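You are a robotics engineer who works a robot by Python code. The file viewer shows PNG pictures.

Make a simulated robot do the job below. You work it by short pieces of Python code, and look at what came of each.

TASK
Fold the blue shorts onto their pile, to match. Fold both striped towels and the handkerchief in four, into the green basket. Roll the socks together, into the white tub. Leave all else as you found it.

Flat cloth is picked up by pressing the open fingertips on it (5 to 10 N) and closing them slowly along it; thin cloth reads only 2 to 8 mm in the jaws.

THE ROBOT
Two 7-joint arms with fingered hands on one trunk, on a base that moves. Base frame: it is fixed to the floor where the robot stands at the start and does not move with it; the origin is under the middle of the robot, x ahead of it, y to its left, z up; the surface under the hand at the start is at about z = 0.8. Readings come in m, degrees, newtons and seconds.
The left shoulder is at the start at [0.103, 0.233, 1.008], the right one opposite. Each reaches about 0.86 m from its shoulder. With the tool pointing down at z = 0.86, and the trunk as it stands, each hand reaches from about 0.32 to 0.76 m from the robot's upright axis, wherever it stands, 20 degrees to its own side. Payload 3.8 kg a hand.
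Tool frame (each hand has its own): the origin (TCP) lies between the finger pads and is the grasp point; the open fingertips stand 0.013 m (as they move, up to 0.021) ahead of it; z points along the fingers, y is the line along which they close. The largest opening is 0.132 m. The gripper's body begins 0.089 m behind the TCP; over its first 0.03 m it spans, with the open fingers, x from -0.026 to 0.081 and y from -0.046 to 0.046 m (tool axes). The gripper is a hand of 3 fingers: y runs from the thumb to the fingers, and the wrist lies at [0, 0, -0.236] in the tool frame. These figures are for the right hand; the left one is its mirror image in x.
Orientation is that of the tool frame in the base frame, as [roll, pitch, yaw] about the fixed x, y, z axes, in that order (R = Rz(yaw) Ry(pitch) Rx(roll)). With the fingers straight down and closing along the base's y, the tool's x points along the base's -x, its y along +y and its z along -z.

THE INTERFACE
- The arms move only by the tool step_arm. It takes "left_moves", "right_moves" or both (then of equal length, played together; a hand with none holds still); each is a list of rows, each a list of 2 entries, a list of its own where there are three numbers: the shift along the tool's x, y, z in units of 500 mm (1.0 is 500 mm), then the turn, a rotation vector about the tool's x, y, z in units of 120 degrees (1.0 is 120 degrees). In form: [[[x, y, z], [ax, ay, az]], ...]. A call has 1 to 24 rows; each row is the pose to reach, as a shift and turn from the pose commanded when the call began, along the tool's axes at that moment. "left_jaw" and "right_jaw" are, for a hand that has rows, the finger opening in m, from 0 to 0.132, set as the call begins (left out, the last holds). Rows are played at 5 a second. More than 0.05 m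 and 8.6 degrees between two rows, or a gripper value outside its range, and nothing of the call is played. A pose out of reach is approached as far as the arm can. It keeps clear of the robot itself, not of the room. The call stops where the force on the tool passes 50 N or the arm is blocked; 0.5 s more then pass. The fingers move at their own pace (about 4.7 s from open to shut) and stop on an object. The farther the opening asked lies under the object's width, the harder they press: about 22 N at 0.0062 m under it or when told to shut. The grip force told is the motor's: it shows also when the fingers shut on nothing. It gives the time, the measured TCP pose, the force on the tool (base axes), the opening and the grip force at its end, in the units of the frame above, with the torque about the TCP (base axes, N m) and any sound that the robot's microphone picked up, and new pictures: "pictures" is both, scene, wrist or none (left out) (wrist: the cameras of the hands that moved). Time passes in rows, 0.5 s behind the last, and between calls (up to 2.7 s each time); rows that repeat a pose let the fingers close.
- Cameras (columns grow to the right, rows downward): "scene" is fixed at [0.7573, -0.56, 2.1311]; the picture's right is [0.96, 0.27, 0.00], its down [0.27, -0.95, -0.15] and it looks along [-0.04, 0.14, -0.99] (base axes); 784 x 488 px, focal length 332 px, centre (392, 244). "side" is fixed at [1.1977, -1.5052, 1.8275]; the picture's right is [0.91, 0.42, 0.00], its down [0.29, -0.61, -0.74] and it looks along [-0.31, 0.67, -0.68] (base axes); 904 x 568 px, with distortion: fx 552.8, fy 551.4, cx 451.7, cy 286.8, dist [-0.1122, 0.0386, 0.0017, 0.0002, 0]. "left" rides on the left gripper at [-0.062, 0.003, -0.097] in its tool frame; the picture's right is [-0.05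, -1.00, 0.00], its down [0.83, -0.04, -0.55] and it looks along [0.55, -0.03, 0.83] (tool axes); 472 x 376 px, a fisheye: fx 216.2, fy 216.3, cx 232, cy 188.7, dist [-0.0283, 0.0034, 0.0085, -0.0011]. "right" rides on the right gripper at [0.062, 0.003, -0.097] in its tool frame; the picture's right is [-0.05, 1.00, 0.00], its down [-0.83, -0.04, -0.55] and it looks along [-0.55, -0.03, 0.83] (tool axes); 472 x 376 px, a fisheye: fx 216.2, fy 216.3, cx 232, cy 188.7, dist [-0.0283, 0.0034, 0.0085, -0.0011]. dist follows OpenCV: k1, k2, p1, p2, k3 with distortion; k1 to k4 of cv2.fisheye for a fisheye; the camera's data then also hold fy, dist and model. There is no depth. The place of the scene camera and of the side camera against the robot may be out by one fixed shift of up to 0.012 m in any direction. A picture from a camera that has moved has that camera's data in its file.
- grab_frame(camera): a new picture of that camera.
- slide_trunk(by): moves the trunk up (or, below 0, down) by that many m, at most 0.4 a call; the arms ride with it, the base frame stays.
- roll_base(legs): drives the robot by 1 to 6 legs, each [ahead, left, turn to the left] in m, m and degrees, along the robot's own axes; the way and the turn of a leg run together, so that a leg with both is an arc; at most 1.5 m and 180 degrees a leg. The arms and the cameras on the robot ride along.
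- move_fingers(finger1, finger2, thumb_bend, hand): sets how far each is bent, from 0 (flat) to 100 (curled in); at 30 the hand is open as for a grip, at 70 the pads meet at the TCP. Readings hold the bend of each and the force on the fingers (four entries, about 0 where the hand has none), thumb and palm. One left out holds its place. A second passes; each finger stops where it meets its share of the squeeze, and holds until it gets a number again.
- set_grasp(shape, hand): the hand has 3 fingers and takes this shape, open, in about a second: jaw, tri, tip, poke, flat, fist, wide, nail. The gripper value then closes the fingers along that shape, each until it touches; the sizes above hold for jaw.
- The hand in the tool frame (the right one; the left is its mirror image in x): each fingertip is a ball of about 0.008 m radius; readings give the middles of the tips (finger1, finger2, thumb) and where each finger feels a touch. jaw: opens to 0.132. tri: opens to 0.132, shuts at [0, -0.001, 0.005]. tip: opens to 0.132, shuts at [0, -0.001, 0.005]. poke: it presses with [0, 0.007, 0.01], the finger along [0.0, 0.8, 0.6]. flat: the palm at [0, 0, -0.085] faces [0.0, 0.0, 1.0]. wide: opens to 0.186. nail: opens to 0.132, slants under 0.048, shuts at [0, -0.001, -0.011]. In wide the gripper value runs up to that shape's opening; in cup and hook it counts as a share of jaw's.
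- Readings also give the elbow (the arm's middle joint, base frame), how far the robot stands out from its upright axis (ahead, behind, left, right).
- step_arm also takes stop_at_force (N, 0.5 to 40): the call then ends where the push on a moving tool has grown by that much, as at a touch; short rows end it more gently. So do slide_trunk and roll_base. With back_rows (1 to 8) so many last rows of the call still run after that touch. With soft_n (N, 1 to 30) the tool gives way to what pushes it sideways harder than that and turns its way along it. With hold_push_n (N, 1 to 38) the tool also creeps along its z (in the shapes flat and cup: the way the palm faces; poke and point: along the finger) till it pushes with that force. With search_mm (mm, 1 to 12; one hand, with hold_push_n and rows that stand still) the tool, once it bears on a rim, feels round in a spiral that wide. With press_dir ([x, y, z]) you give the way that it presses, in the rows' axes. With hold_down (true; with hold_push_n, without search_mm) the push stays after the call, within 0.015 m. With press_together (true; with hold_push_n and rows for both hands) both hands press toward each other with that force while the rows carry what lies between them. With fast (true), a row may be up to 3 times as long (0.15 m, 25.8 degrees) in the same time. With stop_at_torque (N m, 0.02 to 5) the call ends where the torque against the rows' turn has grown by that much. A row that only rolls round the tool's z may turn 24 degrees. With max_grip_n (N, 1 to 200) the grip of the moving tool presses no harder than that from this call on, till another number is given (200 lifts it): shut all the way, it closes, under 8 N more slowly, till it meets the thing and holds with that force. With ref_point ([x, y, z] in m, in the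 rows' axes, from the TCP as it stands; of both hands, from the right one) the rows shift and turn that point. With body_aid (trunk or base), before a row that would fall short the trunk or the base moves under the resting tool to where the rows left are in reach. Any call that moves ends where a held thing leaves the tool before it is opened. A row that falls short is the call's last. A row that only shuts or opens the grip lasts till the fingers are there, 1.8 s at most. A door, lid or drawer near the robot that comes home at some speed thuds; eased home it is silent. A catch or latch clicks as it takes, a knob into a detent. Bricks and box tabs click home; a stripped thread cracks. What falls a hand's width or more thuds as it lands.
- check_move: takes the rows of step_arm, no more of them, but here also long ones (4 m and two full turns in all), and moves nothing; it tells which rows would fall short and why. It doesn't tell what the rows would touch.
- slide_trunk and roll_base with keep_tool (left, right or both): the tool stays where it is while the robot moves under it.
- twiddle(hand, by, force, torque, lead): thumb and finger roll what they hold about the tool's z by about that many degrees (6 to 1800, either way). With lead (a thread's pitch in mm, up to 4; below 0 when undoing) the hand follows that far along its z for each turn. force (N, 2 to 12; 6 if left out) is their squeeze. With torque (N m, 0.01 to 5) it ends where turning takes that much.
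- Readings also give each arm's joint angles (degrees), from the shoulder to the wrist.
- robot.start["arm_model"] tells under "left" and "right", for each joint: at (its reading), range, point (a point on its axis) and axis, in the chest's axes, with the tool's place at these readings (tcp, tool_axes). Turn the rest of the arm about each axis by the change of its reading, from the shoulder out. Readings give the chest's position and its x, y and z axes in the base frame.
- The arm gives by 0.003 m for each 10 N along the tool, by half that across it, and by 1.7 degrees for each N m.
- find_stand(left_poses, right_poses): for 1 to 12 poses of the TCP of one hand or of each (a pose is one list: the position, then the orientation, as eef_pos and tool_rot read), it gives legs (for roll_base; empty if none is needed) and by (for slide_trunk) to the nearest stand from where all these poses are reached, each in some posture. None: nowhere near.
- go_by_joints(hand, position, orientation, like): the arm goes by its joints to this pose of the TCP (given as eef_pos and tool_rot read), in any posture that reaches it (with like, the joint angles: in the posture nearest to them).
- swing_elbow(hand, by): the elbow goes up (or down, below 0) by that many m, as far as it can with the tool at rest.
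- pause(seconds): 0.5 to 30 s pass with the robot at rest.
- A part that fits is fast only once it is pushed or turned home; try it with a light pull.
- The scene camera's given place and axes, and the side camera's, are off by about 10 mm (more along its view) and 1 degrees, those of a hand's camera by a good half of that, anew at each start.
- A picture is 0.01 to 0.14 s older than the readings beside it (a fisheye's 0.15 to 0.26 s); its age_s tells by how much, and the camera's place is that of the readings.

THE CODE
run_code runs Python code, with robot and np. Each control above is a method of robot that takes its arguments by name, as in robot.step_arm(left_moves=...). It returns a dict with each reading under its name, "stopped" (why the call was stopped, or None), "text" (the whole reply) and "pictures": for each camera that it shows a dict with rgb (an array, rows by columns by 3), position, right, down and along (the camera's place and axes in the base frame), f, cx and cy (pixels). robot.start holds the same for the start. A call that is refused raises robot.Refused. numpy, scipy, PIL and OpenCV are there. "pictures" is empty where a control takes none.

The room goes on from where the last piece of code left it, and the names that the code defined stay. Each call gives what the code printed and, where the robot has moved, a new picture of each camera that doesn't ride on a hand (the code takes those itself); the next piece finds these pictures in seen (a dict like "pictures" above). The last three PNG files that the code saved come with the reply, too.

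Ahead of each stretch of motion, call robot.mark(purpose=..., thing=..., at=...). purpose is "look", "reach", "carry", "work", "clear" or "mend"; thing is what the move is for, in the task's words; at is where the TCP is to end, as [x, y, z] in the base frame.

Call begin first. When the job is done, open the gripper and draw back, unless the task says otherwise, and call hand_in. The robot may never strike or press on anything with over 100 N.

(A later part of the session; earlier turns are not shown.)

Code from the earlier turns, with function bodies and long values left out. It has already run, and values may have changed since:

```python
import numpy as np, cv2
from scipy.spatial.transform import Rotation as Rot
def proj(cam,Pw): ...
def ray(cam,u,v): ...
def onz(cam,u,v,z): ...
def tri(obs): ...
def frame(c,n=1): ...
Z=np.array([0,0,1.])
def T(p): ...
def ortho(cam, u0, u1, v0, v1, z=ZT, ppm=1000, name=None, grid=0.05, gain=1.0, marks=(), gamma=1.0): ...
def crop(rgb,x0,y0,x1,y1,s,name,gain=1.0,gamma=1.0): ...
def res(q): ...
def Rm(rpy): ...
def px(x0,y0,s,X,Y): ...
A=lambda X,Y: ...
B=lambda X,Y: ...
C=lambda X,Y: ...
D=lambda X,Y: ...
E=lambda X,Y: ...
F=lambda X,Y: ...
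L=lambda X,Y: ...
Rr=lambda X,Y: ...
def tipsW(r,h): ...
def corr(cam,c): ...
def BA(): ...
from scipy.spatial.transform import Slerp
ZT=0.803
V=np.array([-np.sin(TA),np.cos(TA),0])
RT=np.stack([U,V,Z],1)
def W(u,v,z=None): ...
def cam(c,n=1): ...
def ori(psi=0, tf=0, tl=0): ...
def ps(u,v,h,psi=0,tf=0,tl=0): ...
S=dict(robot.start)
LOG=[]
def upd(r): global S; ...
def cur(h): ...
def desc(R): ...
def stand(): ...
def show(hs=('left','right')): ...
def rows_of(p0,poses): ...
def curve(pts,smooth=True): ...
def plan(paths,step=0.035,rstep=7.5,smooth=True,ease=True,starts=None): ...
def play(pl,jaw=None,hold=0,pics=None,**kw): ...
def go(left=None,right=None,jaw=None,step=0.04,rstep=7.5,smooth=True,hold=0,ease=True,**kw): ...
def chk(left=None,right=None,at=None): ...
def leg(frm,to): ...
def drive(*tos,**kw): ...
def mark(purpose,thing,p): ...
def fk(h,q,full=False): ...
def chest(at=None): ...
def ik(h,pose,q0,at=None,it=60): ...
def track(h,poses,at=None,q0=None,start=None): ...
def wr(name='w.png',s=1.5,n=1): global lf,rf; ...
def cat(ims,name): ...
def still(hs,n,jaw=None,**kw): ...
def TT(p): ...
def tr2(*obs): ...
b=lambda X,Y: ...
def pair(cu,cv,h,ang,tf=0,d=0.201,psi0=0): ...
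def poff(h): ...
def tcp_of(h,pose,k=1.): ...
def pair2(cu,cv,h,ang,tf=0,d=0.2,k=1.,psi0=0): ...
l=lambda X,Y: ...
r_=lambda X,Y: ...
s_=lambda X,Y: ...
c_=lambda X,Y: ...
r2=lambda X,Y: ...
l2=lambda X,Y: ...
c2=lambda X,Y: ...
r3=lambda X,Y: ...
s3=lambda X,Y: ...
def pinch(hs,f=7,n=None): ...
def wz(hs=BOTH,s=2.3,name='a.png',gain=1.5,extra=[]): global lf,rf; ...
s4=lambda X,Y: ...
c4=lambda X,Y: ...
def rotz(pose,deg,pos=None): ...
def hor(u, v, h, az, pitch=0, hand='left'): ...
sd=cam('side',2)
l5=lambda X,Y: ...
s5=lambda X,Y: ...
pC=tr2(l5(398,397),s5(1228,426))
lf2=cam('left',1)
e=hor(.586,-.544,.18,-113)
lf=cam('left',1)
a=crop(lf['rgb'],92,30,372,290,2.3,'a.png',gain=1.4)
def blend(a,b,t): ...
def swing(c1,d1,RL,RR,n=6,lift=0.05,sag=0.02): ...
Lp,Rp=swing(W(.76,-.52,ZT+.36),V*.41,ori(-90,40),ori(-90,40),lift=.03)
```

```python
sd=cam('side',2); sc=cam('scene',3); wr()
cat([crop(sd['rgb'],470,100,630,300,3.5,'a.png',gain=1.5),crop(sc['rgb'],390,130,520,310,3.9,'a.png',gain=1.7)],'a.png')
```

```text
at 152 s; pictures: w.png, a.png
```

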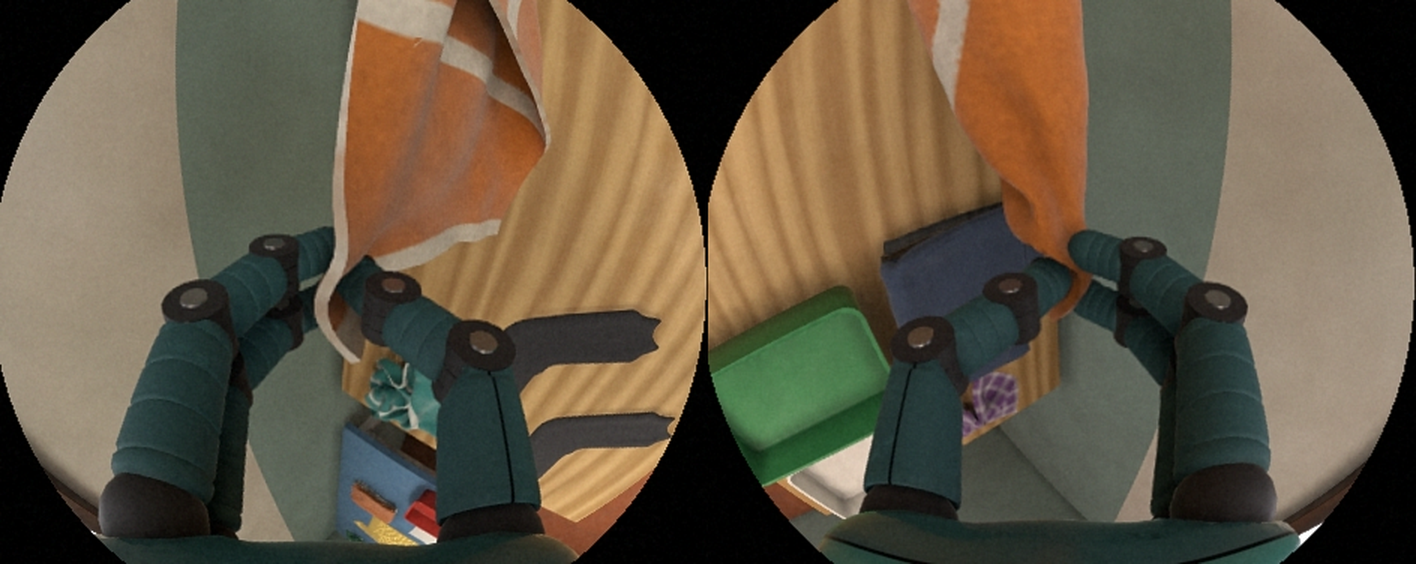

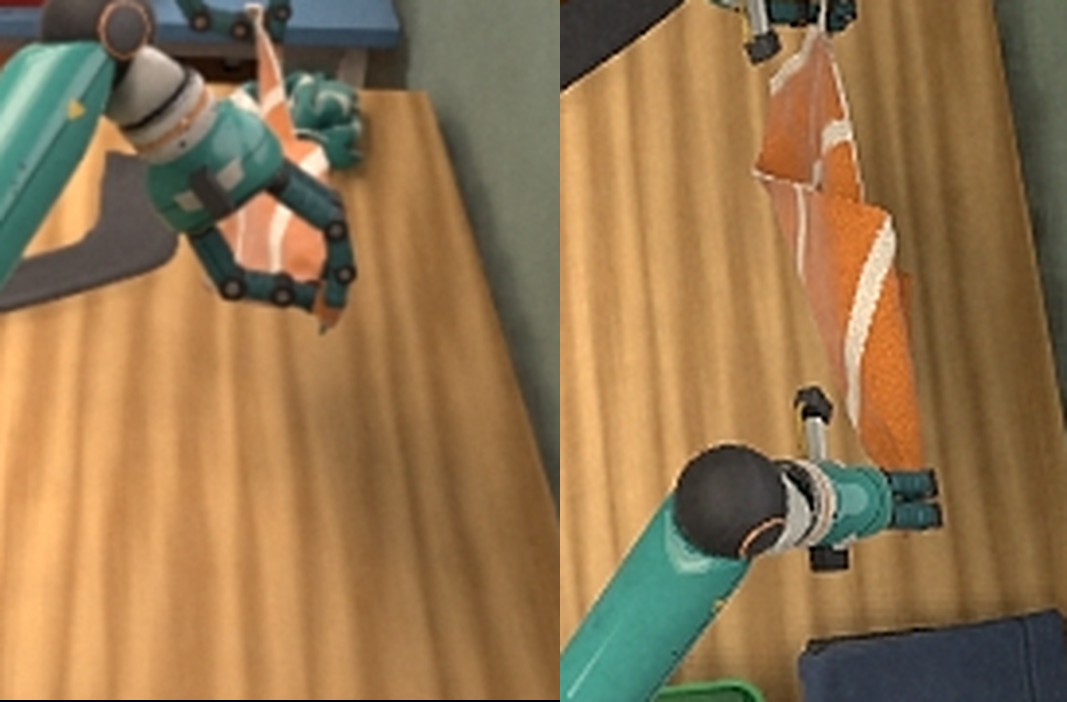

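```python
def roll(pose,deg): return (pose[0],pose[1]@Rot.from_euler('z',deg,degrees=True).as_matrix())
for az,pt in((-15,-20),(-30,-10)):
    RL=roll(hor(0,0,0,az,pt),180)[1]; RR=hor(0,0,0,az+15,-10,'right')[1]
    Lp,Rp=swing(W(.74,-.55,ZT+.39),Z*.40,RL,RR,lift=.0,n=5)
    track('left',Lp);track('right',Rp);chk(left=Lp,right=Rp)
```

```text
l [ 0.757 -0.338  0.427] [-108.8   47.2    1.6] [ 158   54  -71   71 -102   97 -150] OK
l [ 0.752 -0.376  0.485] [-128.5   54.4    0.7] [ 166   49  -76   64 -102   92 -170] OK
l [ 0.748 -0.425  0.533] [-149.4   60.9   -3.1] [ 168   48  -79   76 -109   85 -170] ERR 0.051
l [ 0.744 -0.484  0.569] [-171.6   65.6   -9.6] [ 168   47  -82   84 -120   77 -170] ERR 0.101
l [ 0.74 -0.55  0.59] [165.   67.6 -18.1] [ 168   44  -89   87 -134   62 -170] ERR 0.142
r [ 0.756 -0.714  0.304] [-105.2   47.1    6. ] [129  81 -53  98  80 -85  62] OK
r [ 0.752 -0.688  0.258] [-121.5   55.2    9.5] [119  86 -52 113  70 -72  91] OK
r [ 0.748 -0.651  0.222] [-139.1   64.    10. ] [111  84 -53 124  51 -70 124] OK
r [ 0.744 -0.604  0.198] [-158.6   72.7    7. ] [107  73 -54 130  30 -81 152] OK
r [ 0.74 -0.55  0.19] [-180.   80.    0.] [105  56 -57 128  11 -96 170] OK
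left hand would fall short: row 3, 4, 5 (row 3: joint 1, 7 at its end (1 is at the shoulder); short by 0.058 m and 18.0 degrees; another posture of the arm reaches the last pose; with body_aid the robot looks for a place from which the rows are in reach)
left fingertips at the last pose, as now bent (base frame): [[0.893, -0.244, 1.379], [0.901, -0.242, 1.402], [0.895, -0.232, 1.391]]
right fingertips at the last pose, as now bent (base frame): [[0.9, -0.249, 1.005], [0.897, -0.25, 0.981], [0.892, -0.235, 0.993]]
l [ 0.757 -0.338  0.427] [-110.1   50.9   -0. ] [ 157   57  -70   77 -103   94 -149] OK
l [ 0.752 -0.376  0.485] [-131.8   60.9   -4.3] [ 161   54  -71   76 -108   88 -167] OK
l [ 0.748 -0.425  0.533] [-155.7   68.6  -13.1] [ 168   55  -82   84 -111   74 -170] ERR 0.036
l [ 0.744 -0.484  0.569] [178.1  71.9 -25.8] [ 168   54  -87   90 -126   60 -170] ERR 0.078
l [ 0.74 -0.55  0.59] [150.   69.3 -40. ] [ 168   51  -95   88 -143   39 -170] ERR 0.107
r [ 0.756 -0.714  0.304] [-107.5   49.     3.3] [129  81 -54 100  76 -86  66] OK
r [ 0.752 -0.688  0.258] [-126.5   58.5    3.1] [120  84 -54 116  63 -77  99] OK
r [ 0.748 -0.651  0.222] [-147.3   67.3   -1.1] [114  78 -56 126  42 -83 132] OK
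r [ 0.744 -0.604  0.198] [-170.2   74.1   -9.2] [112  64 -60 127  23 -99 157] OK
r [ 0.74 -0.55  0.19] [165.   77.3 -20.7] [ 108   45  -59  120    5 -113  170] ERR 0.005
left hand would fall short: row 3, 4, 5 (row 3: joint 1, 7 at its end (1 is at the shoulder); short by 0.04 m and 14.0 degrees; another posture of the arm reaches the last pose; with body_aid the robot looks for a place from which the rows are in reach)
left fingertips at the last pose, as now bent (base frame): [[0.894, -0.244, 1.38], [0.899, -0.244, 1.404], [0.897, -0.234, 1.392]]
right fingertips at the last pose, as now bent (base frame): [[0.897, -0.251, 1.005], [0.894, -0.251, 0.981], [0.892, -0.235, 0.993]]
at 152 s; pictures: scene, side
```

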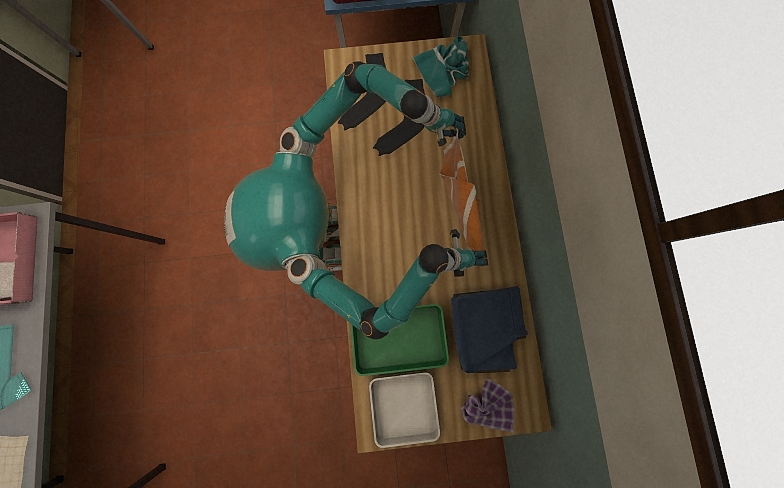

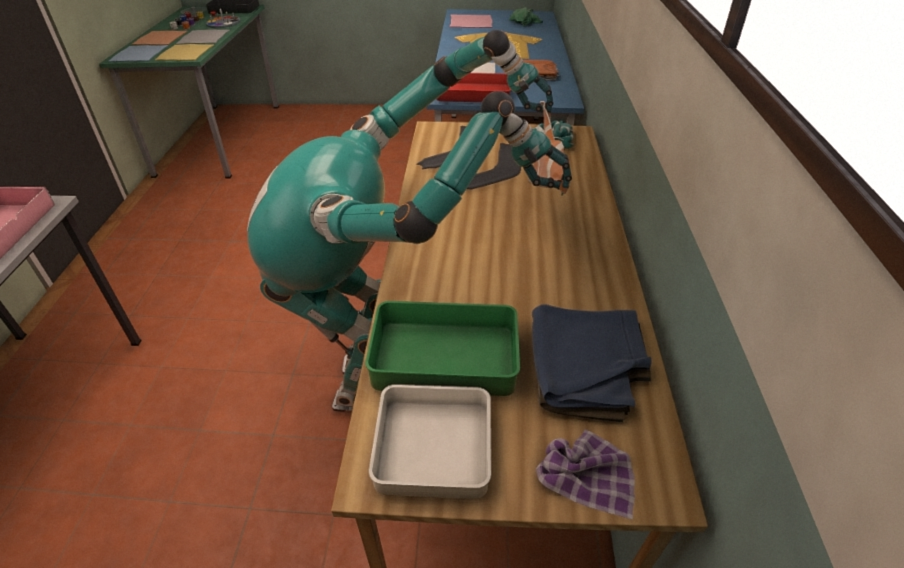

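```python
RL=ori(-90,50,0); RR=hor(0,0,0,60,-25,'right')[1]
e=np.array([0,.42,.9]);e=RT@e/np.linalg.norm(e)
Lp,Rp=swing(W(.69,-.56,ZT+.385),e*.385,RL,RR,lift=.0,n=4,sag=.005)
track('left',Lp);track('right',Rp+[hor(.60,-.72,.19,70,-15,'right')])
mark('mend','orange striped towel',Rp[-1])
go(left=Lp,right=Rp,step=0.03,rstep=6); show()
still(['right'],3,jaw=0.055)
go(right=hor(.62,-.70,.19,65,-15,'right'),step=0.025); show(['right'])
```

```text
l [ 0.743 -0.338  0.422] [-90.2  42.6  -0.1] [ 158   54  -69   70  -98  100 -132] OK
l [ 0.725 -0.375  0.478] [-90.1  45.1  -0.1] [ 165   46  -69   58 -100  102 -135] OK
l [ 0.708 -0.422  0.524] [-90.1  47.5  -0. ] [ 168   33  -59   42 -113  107 -141] OK
l [ 0.69  -0.479  0.559] [-90.  50.  -0.] [ 168   14  -15   29 -162  111 -152] ERR 0.011
r [ 0.742 -0.721  0.31 ] [-97.   36.1  14.1] [130  80 -50  87  92 -91  47] OK
r [ 0.725 -0.705  0.267] [-104.1   33.4   28.2] [117  87 -45  94 105 -77  55] OK
r [ 0.707 -0.678  0.233] [-111.7   32.1   42.3] [103  94 -42 101 118 -60  59] OK
r [ 0.69  -0.641  0.211] [-120.    32.5   56.3] [ 91  97 -40 109 133 -41  58] OK
r [ 0.6  -0.72  0.19] [-110.    25.7   70.5] [ 168  123 -131  112  162  -52   17] ERR 0.004
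left hand out of reach, approached as far as the arm can: row 12 (row 12: joint 1, 5 at its end (1 is at the shoulder); short by 0.013 m and 0.0 degrees) | left joints allow a turn about the tool's z of: [20.0, -320.0] | right joints allow a turn about the tool's z of: [120.0, -240.0]
L [ 0.6963 -0.4584  0.5472] [-90.2  49.2  -0.1] F [-1.1 -0.2 -0.1] w 0.0 g 21.9 q [ 170   15  -14   23 -163  110 -154]
R [ 0.6929 -0.6473  0.2142] [-118.8   32.4   53.9] F [ 0.3 -0.1  1.1] w 0.0027 g 22.2 q [ 96  97 -44 108 131 -44  58]
t 155.6 stand [ 0.118 -0.456 -0.05 ] stopped None
STOPPED: stopped in row 5 (right hand): the arm was blocked (forearm on something outside); the commanded pose is now the measured one
right joints allow a turn about the tool's z of: [150.0, -240.0] | the right forearm leant on something, up to 48 N | hardest press of base, trunk or arm so far: 47 N | stops so far: 1 | stopped in row 5 (right hand): the arm was blocked (forearm on something outside); the commanded pose is now the measured one
R [ 0.6269 -0.6944  0.1957] [-114.4   31.9   66.3] F [0.  0.  1.3] w 0.0558 g 0.1 q [ 39  77  23 113 125 -58  54]
t 159.8 stand [ 0.118 -0.456 -0.05 ] stopped stopped in row 5 (right hand): the arm was blocked (forearm on something outside); the commanded pose is now the measured one
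at 160 s; hardest press of base, trunk or arm so far: 47 N; pictures: scene, side
```

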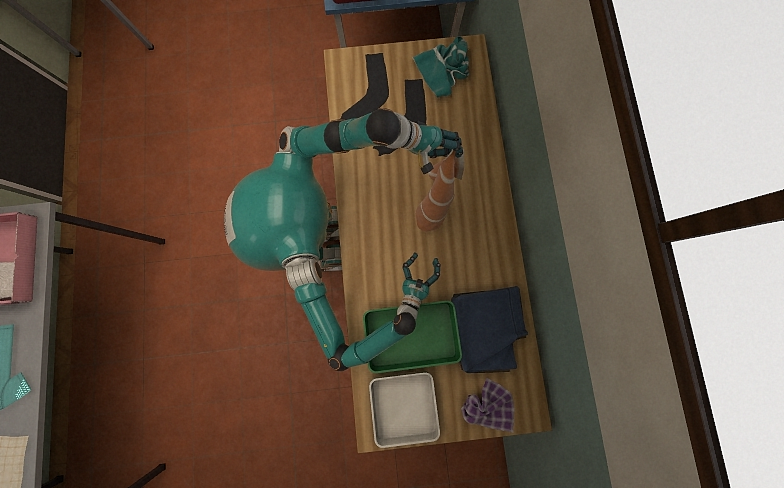

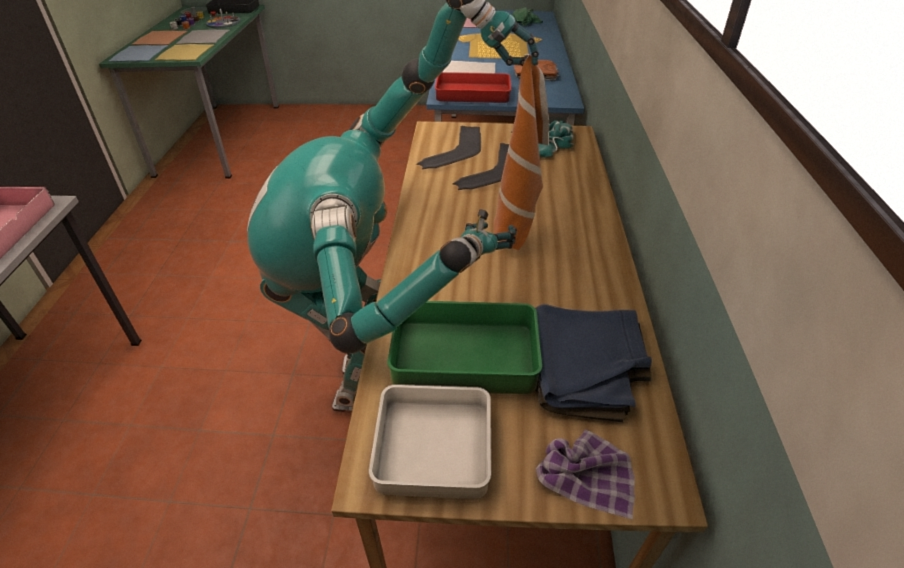

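```python
sd=cam('side',2); sc=cam('scene',3); wr()
cat([crop(sd['rgb'],460,40,620,260,3.5,'a.png',gain=1.5),crop(sc['rgb'],390,130,520,290,4.8,'a.png',gain=1.7)],'a.png')
```

```text
at 164 s; hardest press of base, trunk or arm so far: 47 N; pictures: w.png, a.png
```

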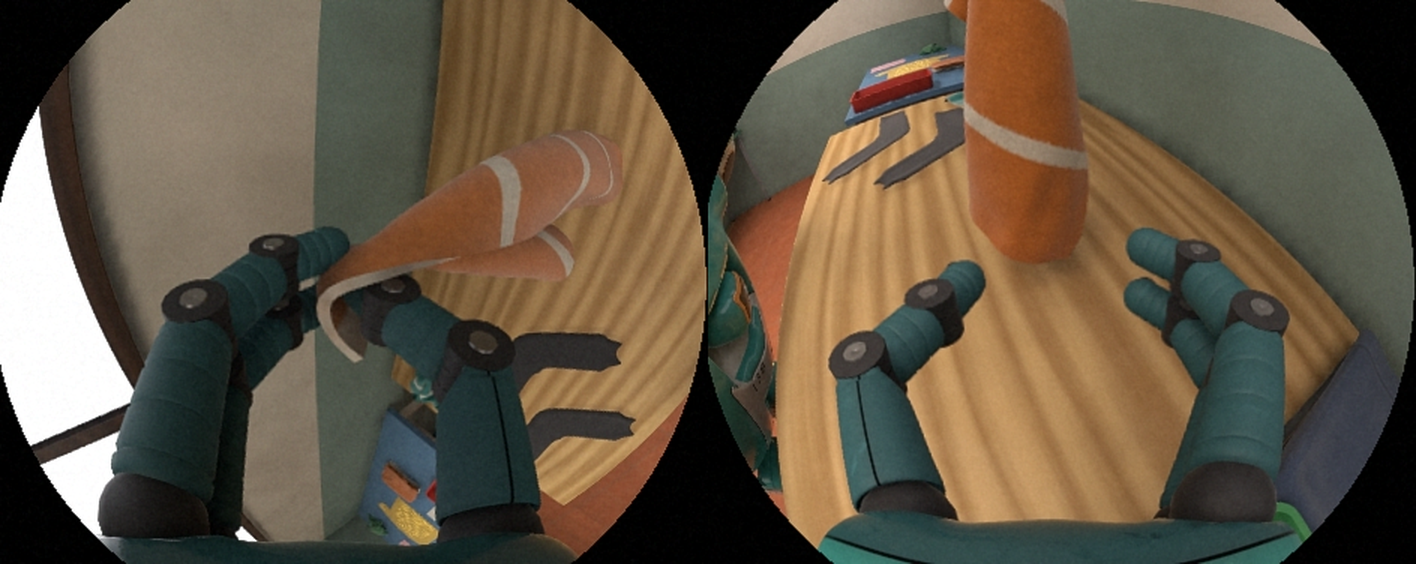

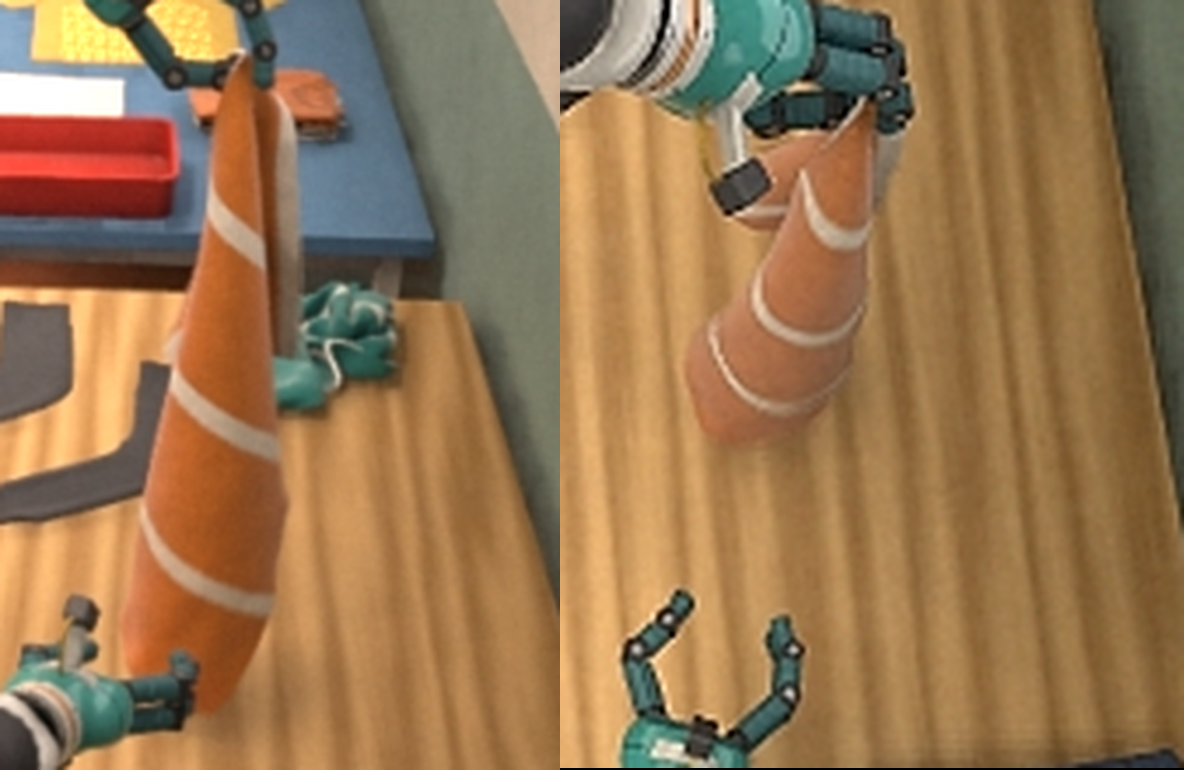

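```python
print('elbows',TT(S['right_elbow']).round(3),TT(S['left_elbow']).round(3))
sc=cam('scene',4); sd=cam('side',4)
cat([ortho(sc,0.25,1.06,-1.4,-0.75,z=ZT+.078,ppm=900,gain=1.6),ortho(sc,0.62,1.07,-1.2,-0.75,z=ZT+.035,ppm=1550,gain=2)],'a.png')
for e in LOG[-4:]: print(e['clock'],TT(e['right_elbow']).round(3),e['right_joint angles'])
```

```text
elbows [ 0.292 -1.001  0.11 ] [ 0.399 -0.34   0.454]
150.8 [ 0.442 -0.877  0.343] [141.1, 71.9, -57.1, 79.4, 79.6, -99.4, 36.7]
155.6 [ 0.34  -0.986  0.254] [95.8, 97.4, -44.3, 107.7, 131.1, -43.7, 58.1]
157.1 [ 0.34  -0.986  0.254] [95.8, 97.4, -44.3, 107.7, 131.1, -43.7, 58.1]
159.8 [ 0.292 -1.001  0.11 ] [39.3, 77.4, 22.6, 112.9, 125.1, -57.9, 54.1]
at 168 s; hardest press of base, trunk or arm so far: 47 N; pictures: a.png
```

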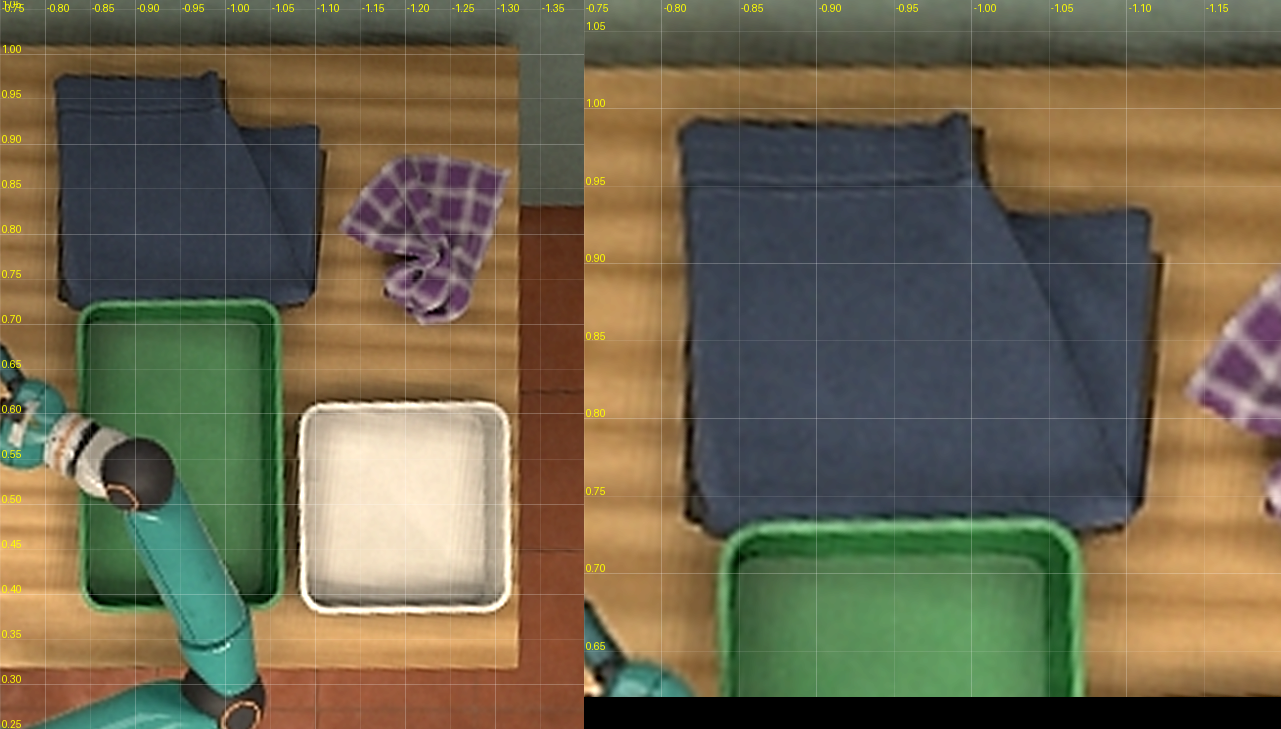

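```python
mark('mend','orange striped towel',cur('right'))
r=upd(robot.swing_elbow(hand='right',by=0.2)); print(r['stopped'],TT(S['right_elbow']).round(3)); show(['right'])
r=upd(robot.slide_trunk(by=0.17,keep_tool='left')); show()
print(S['chest position'],S['chest axes'],S['trunk travel left (down, up)'],TT(S['right_elbow']).round(3),S['stands out'])
```

```text
None [ 0.251 -1.011  0.247]
R [ 0.6263 -0.6949  0.1963] [-114.7   31.9   66. ] F [ 0.3 -0.2  1.3] w 0.0558 g 0.1 q [ -2 102  41 110 163 -41  23]
t 169.6 stand [ 0.118 -0.456 -0.05 ] stopped None
L [ 0.6971 -0.4583  0.5471] [-90.2  49.    0.2] F [-1.1 -0.2 -0.2] w 0.0 g 22.0 q [ 118   27  -39   73 -132  109 -126]
R [ 0.6267 -0.6951  0.3648] [-114.8   31.9   66.3] F [0.4 0.1 1.2] w 0.0558 g 0.0 q [ 41  76  -7 101 131 -54  44]
t 173.6 stand [ 0.118 -0.456 -0.05 ] stopped None
[0.2701, -0.3848, 1.1722] [[0.9145, 0.358, -0.1884], [-0.3645, 0.9312, 0.0], [0.1755, 0.0687, 0.9821]] [-0.467, 0.014] [ 0.268 -0.994  0.321] [0.6, 0.28, 0.3, 0.61]
at 174 s; hardest press of base, trunk or arm so far: 47 N; pictures: scene, side
```

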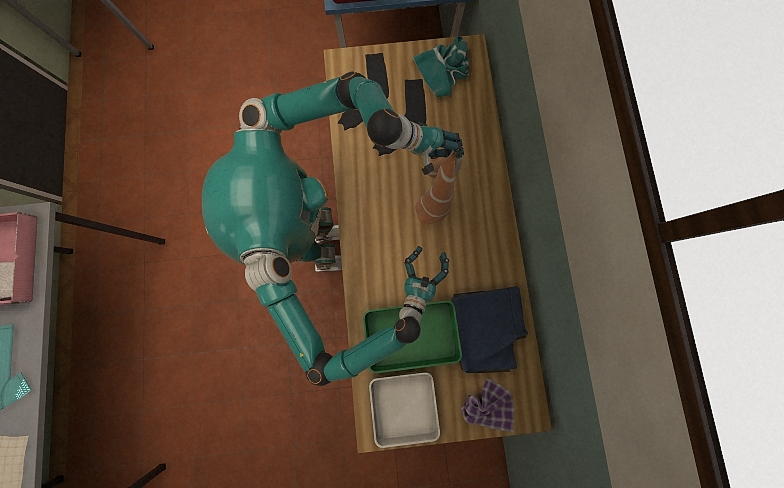

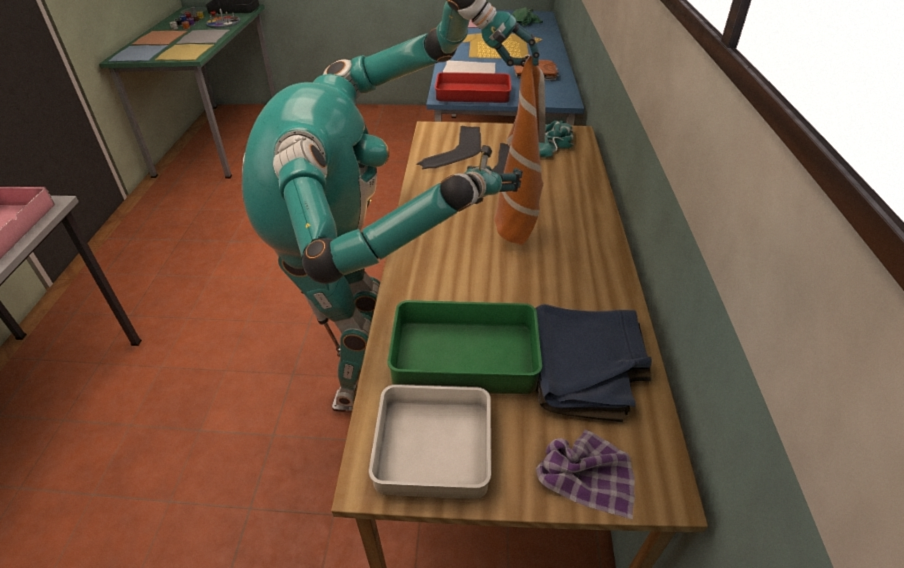

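```python
def track(h,poses,at=None,q0=None,start=None):
    q=S[h+'_joint angles'] if q0 is None else q0; c,Rc=chest(at)
    for P_ in poses:
        q,e=ik(h,P_,q,at); el=TT(c+Rc@fk(h,q,True)[3][3])
        print(h[0],TT(P_[0]).round(3),desc(P_[1]),q.round().astype(int),'el',el.round(2),'OK' if e<1e-3 else 'ERR %.3f'%e)
    return q
Lp=[ps(.675,-.45,.56,-45,40,-10),ps(.65,-.44,.575,0,32,-18),ps(.63,-.44,.59,45,22,-28),ps(.61,-.44,.60,90,12,-38)]
track('left',Lp); chk(left=Lp)
```

```text
l [ 0.675 -0.45   0.56 ] [-45.  40. -10.] [ 117   27  -27   70 -126  113  -82] el [ 0.45 -0.23  0.51] OK
l [ 0.65  -0.44   0.575] [  0.  32. -18.] [ 119   32  -26   67 -113  113  -34] el [ 0.45 -0.21  0.52] OK
l [ 0.63 -0.44  0.59] [ 45.  22. -28.] [ 119   33  -22   61 -102  113   13] el [ 0.44 -0.2   0.53] OK
l [ 0.61 -0.44  0.6 ] [ 90.  12. -38.] [118  34 -17  57 -93 113  61] el [ 0.45 -0.2   0.53] OK
left hand would fall short: row 4 (row 4: joint 7 at its end (1 is at the shoulder); short by 0.007 m and 104.0 degrees; another posture of the arm reaches the last pose; with body_aid the robot looks for a place from which the rows are in reach)
left fingertips at the last pose, as now bent (base frame): [[0.724, -0.182, 1.391], [0.73, -0.199, 1.405], [0.736, -0.186, 1.401]]
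at 174 s; hardest press of base, trunk or arm so far: 47 N; pictures: scene, side
```

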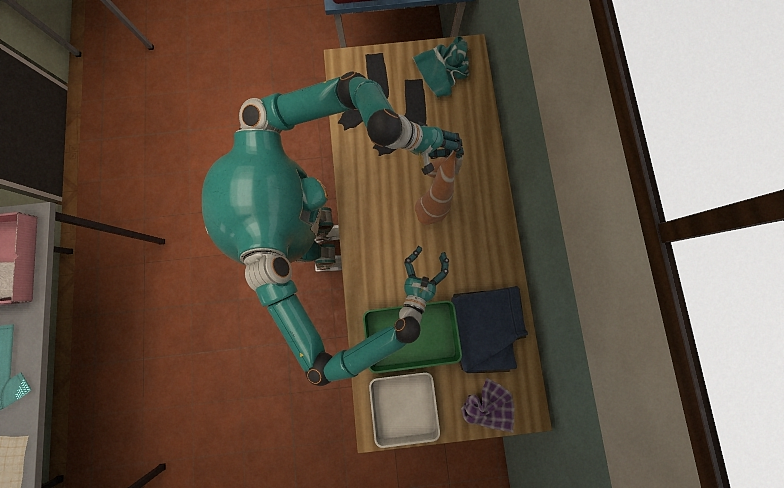

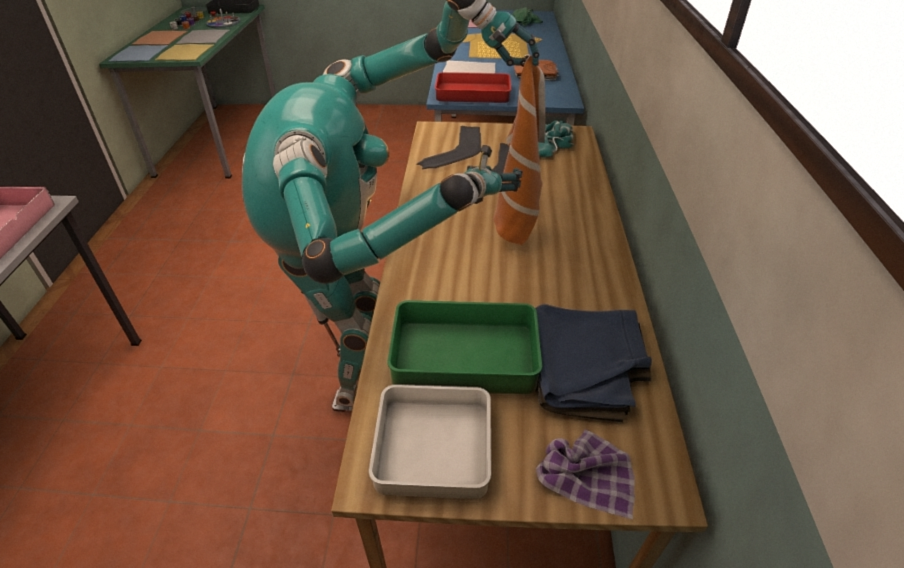

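```python
mark('mend','orange striped towel',Lp[-1])
go(left=Lp,step=0.03,rstep=6.5); show()
```

```text
left joints allow a turn about the tool's z of: [230.0, -110.0] | hardest press of base, trunk or arm so far: 47 N | stops so far: 1
L [ 0.6106 -0.4395  0.5997] [ 90.2  12.  -38.1] F [-0.  -0.1 -0.2] w 0.0 g 22.5 q [122  42 -36  58 -76 103  60]
R [ 0.626  -0.6954  0.3657] [-114.7   31.9   66.3] F [ 0.4 -0.1  1. ] w 0.0558 g 0.1 q [ 41  76  -7 101 131 -54  44]
t 182.0 stand [ 0.118 -0.456 -0.05 ] stopped None
at 182 s; hardest press of base, trunk or arm so far: 47 N; pictures: scene, side
```

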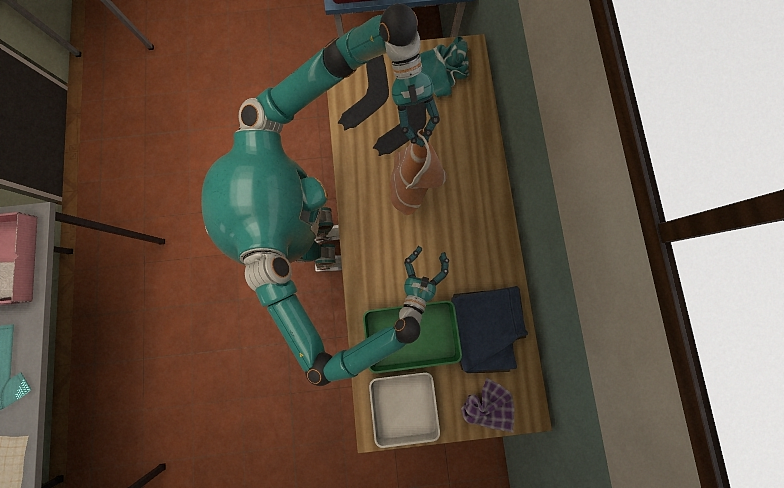

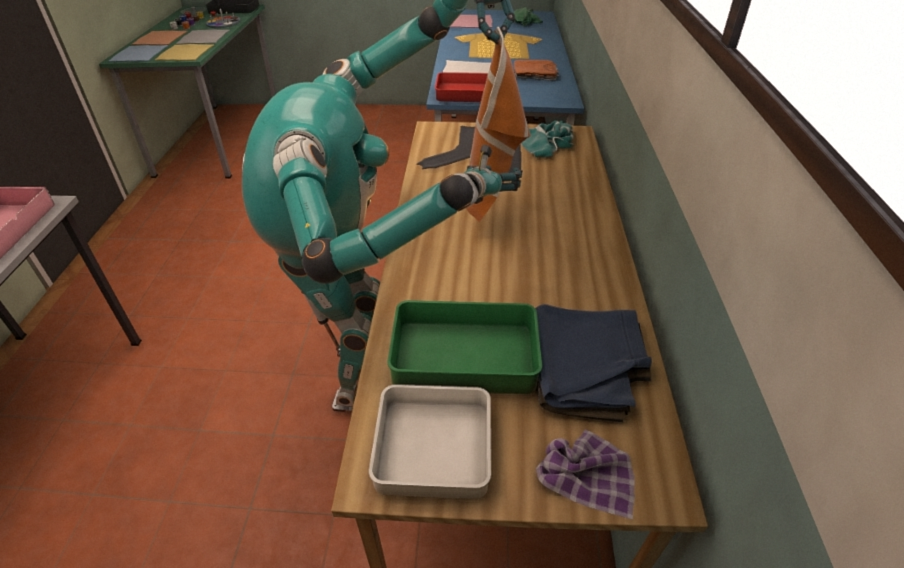

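```python
sd=cam('side',2); sc=cam('scene',3); wr()
cat([crop(sd['rgb'],420,30,580,250,3.5,'a.png',gain=1.5),crop(sc['rgb'],360,130,490,290,4.8,'a.png',gain=1.7)],'a.png')
```

```text
at 185 s; hardest press of base, trunk or arm so far: 47 N; pictures: w.png, a.png
```

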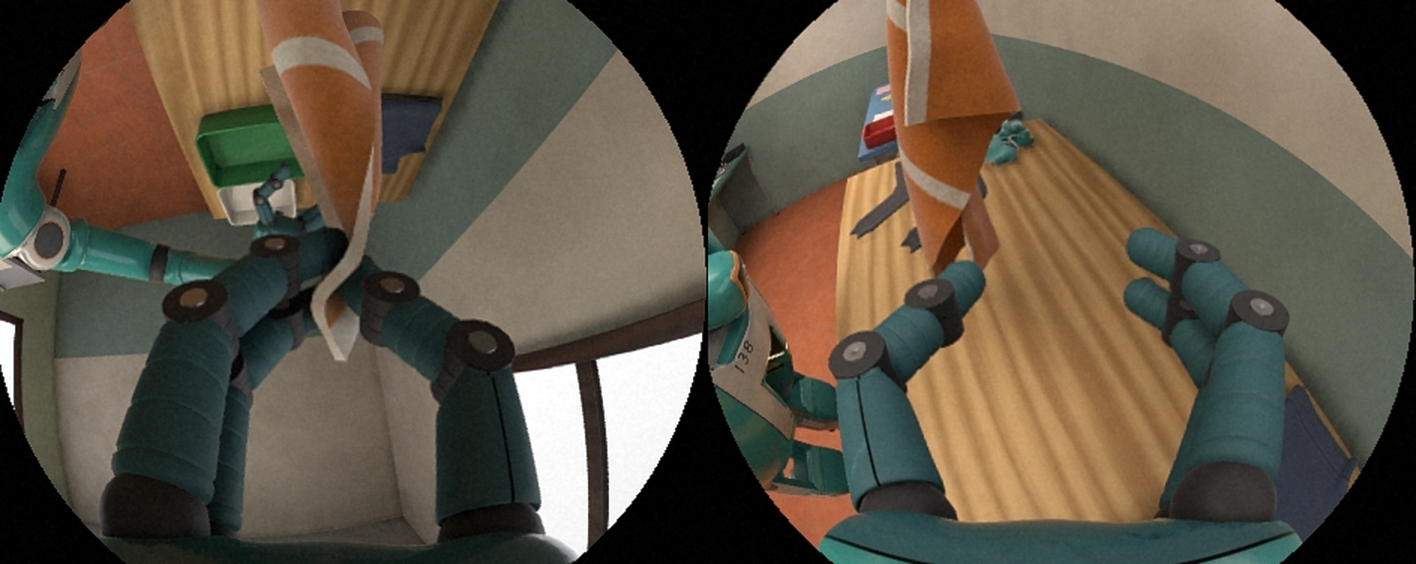

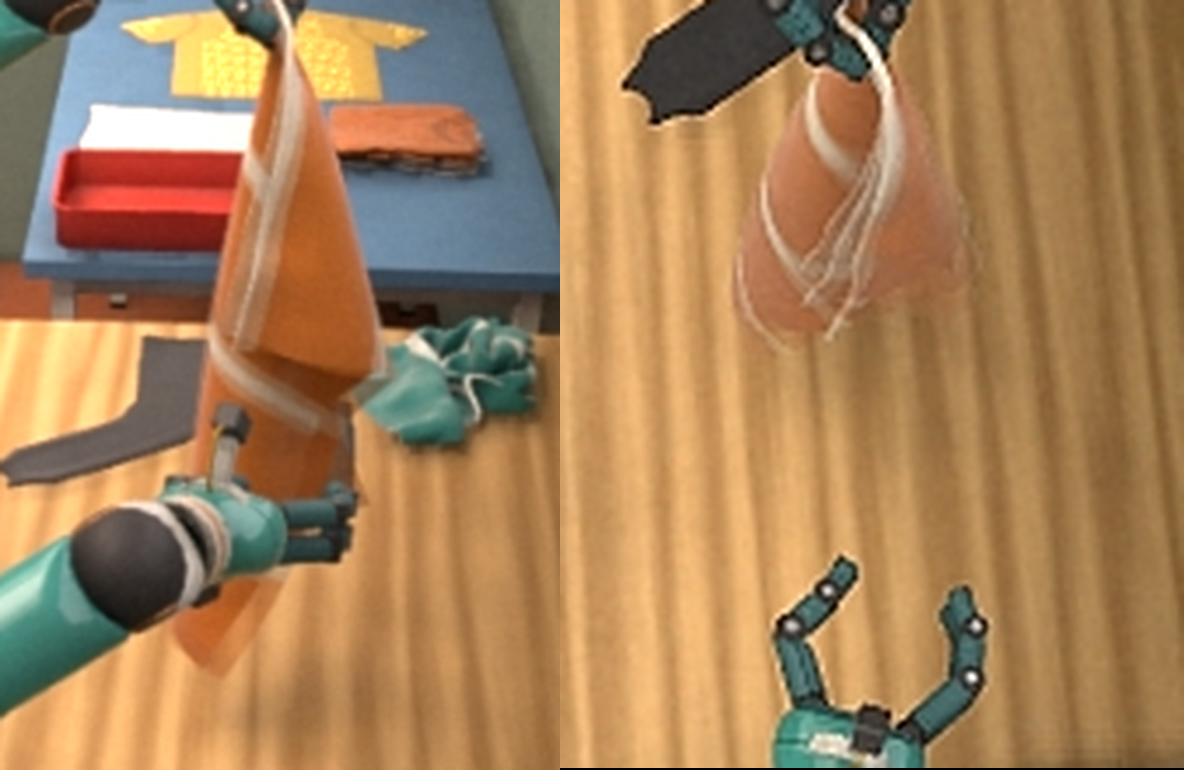

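```python
rf=cam('right',1); sd=cam('side',1); sc=cam('scene',1); rf2=cam('right',1)
cat([crop(rf['rgb'],100,0,240,200,4.3,'a.png',gain=1.7),crop(sd['rgb'],455,30,545,230,4.3,'a.png',gain=1.5),crop(sc['rgb'],380,135,455,225,7,'a.png',gain=1.7)],'a.png')
```

```text
at 188 s; hardest press of base, trunk or arm so far: 47 N; pictures: a.png
```

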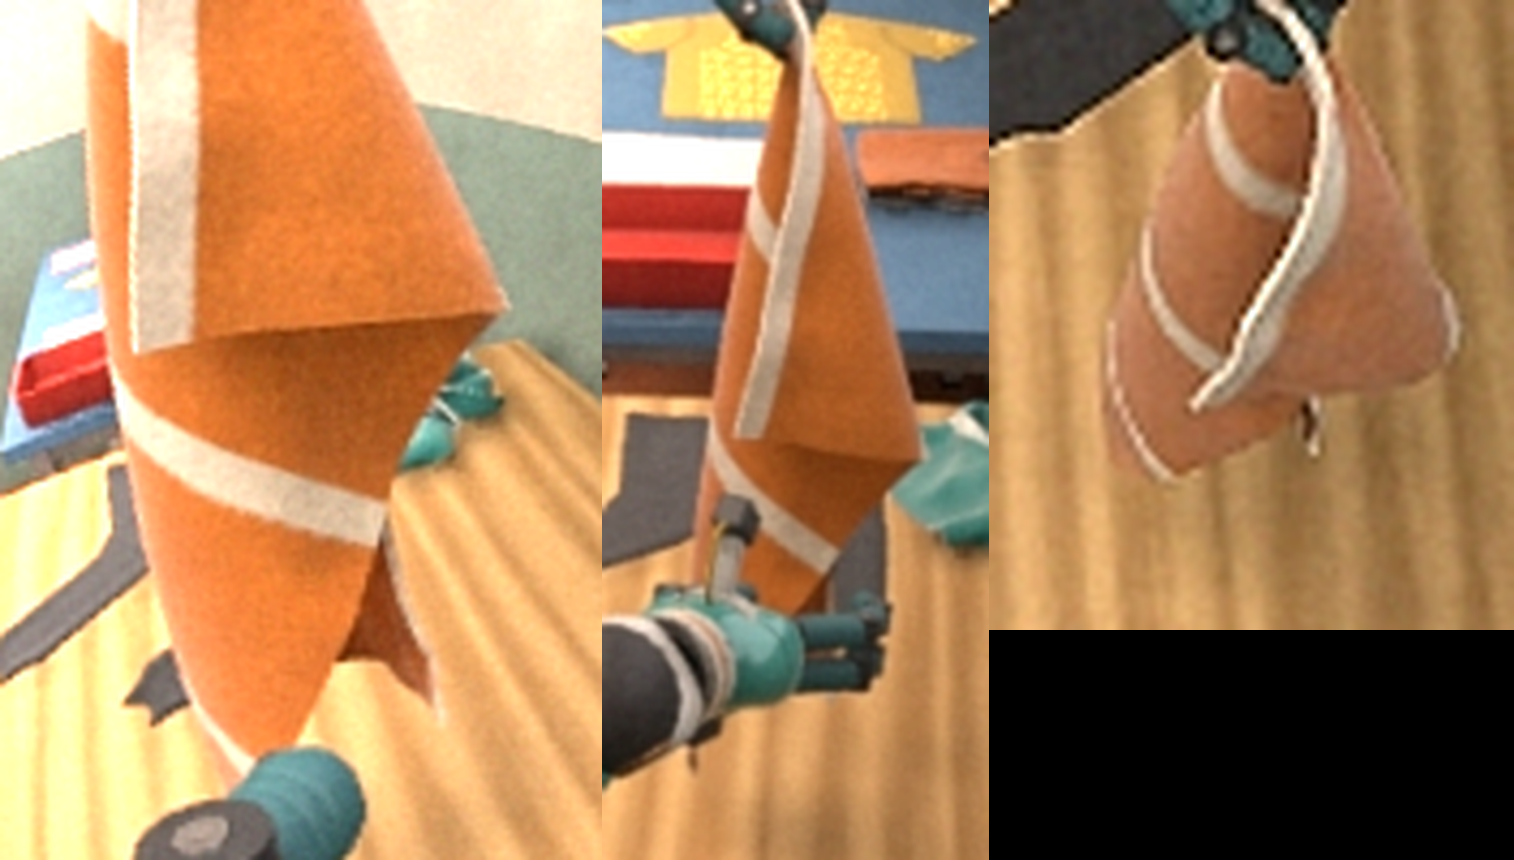

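```python
r6=lambda X,Y:(rf,px(100,0,4.3,X,Y)); s6=lambda X,Y:(sd,px(455,30,4.3,X-602,Y)); c6=lambda X,Y:(sc,px(380,135,7,X-989,Y))
print('A');pA=tr2(r6(441,722),c6(1315,456)); print('B');pB=tr2(r6(134,352),s6(736,437),c6(1193,410)); print('s2 end');tr2(r6(381,525),s6(833,565)); print('lobe');tr2(r6(507,308),s6(920,457))
for X,Y in[(400,670),(340,660)]: print([TT(onz(rf,*r6(X,Y)[1],ZT+h)).round(3) for h in(pA[2]-.01,pA[2]+.0)])
print('D',[TT(onz(sd,*s6(694,768)[1],ZT+h)).round(3) for h in(.08,.1,.12)],[TT(onz(sc,*c6(1170,483)[1],ZT+h)).round(3) for h in(.12,.2)])
pl=TT(cur('left')[0]);print(np.linalg.norm(pA-pl),np.linalg.norm(pB-pl))
Rp=[hor(pA[0]-.01,pA[1]-.16,pA[2]+.09,75,-18,'right'),hor(pA[0]-.008,pA[1]-.07,pA[2]+.04,82,-12,'right'),hor(pA[0],pA[1]+.02,pA[2]+.03,85,-10,'right')]
track('right',Rp);chk(right=Rp)
```

```text
A
[ 0.6636 -0.4648  0.1634] [array([-1.9,  0.6]), array([ 1.1, -0. ])]
B
[ 0.5849 -0.499   0.3767] [array([-0.9,  3.5]), array([-0.6, -1.6]), array([1.3, 0. ])]
s2 end
[ 0.6529 -0.4828  0.2809] [array([-0. ,  2.5]), array([ 0.4, -1.4])]
lobe
[ 0.6981 -0.5076  0.3665] [array([-0.1, -0.1]), array([0. , 0.1])]
[array([ 0.664, -0.408,  0.153]), array([ 0.662, -0.42 ,  0.163])]
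[array([ 0.638, -0.384,  0.153]), array([ 0.637, -0.397,  0.163])]
D [array([ 0.568, -0.429,  0.08 ]), array([ 0.568, -0.458,  0.1  ]), array([ 0.568, -0.487,  0.12 ])] [array([ 0.585, -0.459,  0.12 ]), array([ 0.58 , -0.481,  0.2  ])]
0.44022312886542786 0.23226548939033226
r [ 0.654 -0.625  0.253] [-105.    18.6   69.5] [ 47  60 -21  91 125 -59  32] el [ 0.32 -0.94  0.26] OK
r [ 0.656 -0.535  0.203] [-98.   10.9  77.2] [ 49  46 -26  85 124 -58  22] el [ 0.35 -0.89  0.21] OK
r [ 0.664 -0.445  0.193] [-95.    7.   79.7] [ 55  35 -32  79 120 -54  21] el [ 0.39 -0.83  0.2 ] OK
every row is in reach
right fingertips at the last pose, as now bent (base frame): [[0.815, -0.153, 1.007], [0.816, -0.157, 0.984], [0.747, -0.176, 0.995]]
at 191 s; hardest press of base, trunk or arm so far: 47 N; pictures: scene, side
```

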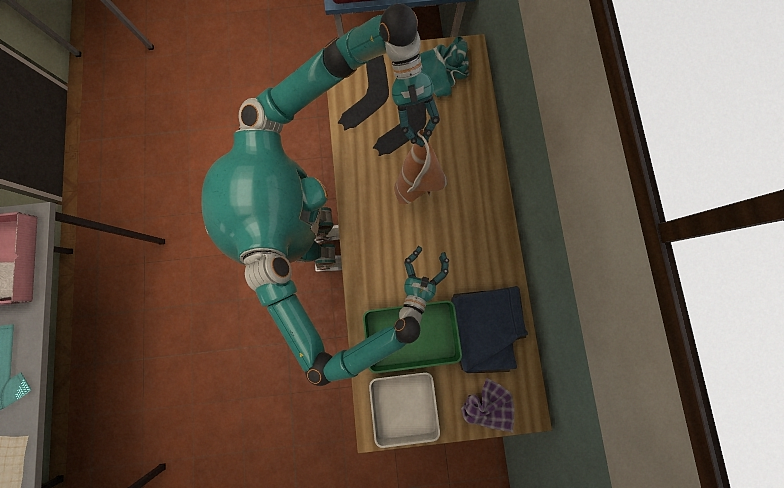

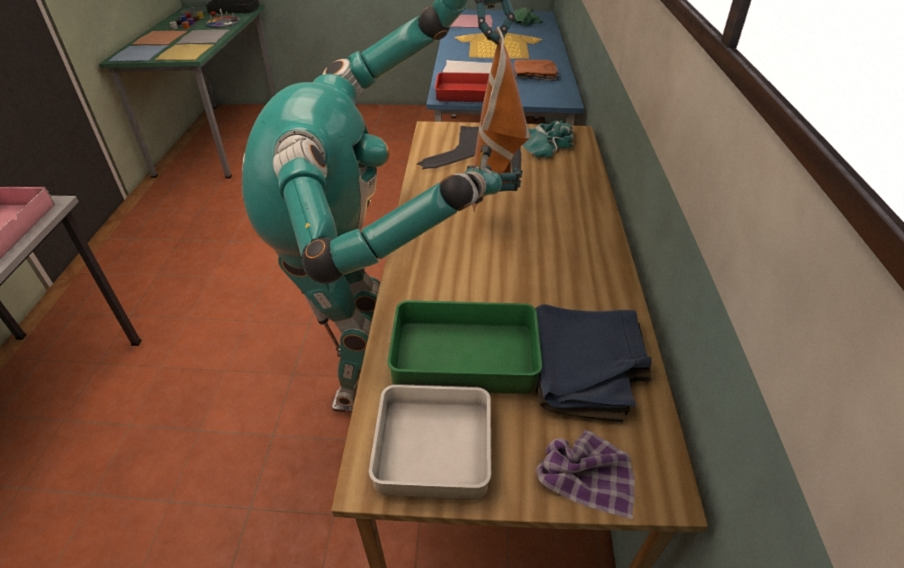

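```python
mark('reach','orange striped towel',ps(.666,-.445,.19))
go(right=[hor(.645,-.63,.29,73,-18,'right'),hor(.658,-.53,.215,82,-16,'right')],jaw=0.04,step=0.025); show(['right']); print(TT(S['right_elbow']).round(3))
rf=cam('right',1); sd=cam('side',1); sc=cam('scene',2)
cat([crop(rf['rgb'],92,0,372,290,2.6,'a.png',gain=1.5),crop(sc['rgb'],380,135,470,255,6,'a.png',gain=1.7)],'a.png')
```

```text
right joints allow a turn about the tool's z of: [170.0, -200.0] | hardest press of base, trunk or arm so far: 47 N | stops so far: 1
R [ 0.659  -0.5304  0.2145] [-97.9  10.4  73.3] F [ 0.  -0.2  1.1] w 0.0398 g 0.0 q [ 53  48 -28  86 121 -58  28]
t 193.8 stand [ 0.118 -0.456 -0.05 ] stopped None
[ 0.364 -0.888  0.224]
at 194 s; hardest press of base, trunk or arm so far: 47 N; pictures: scene, side, a.png
```

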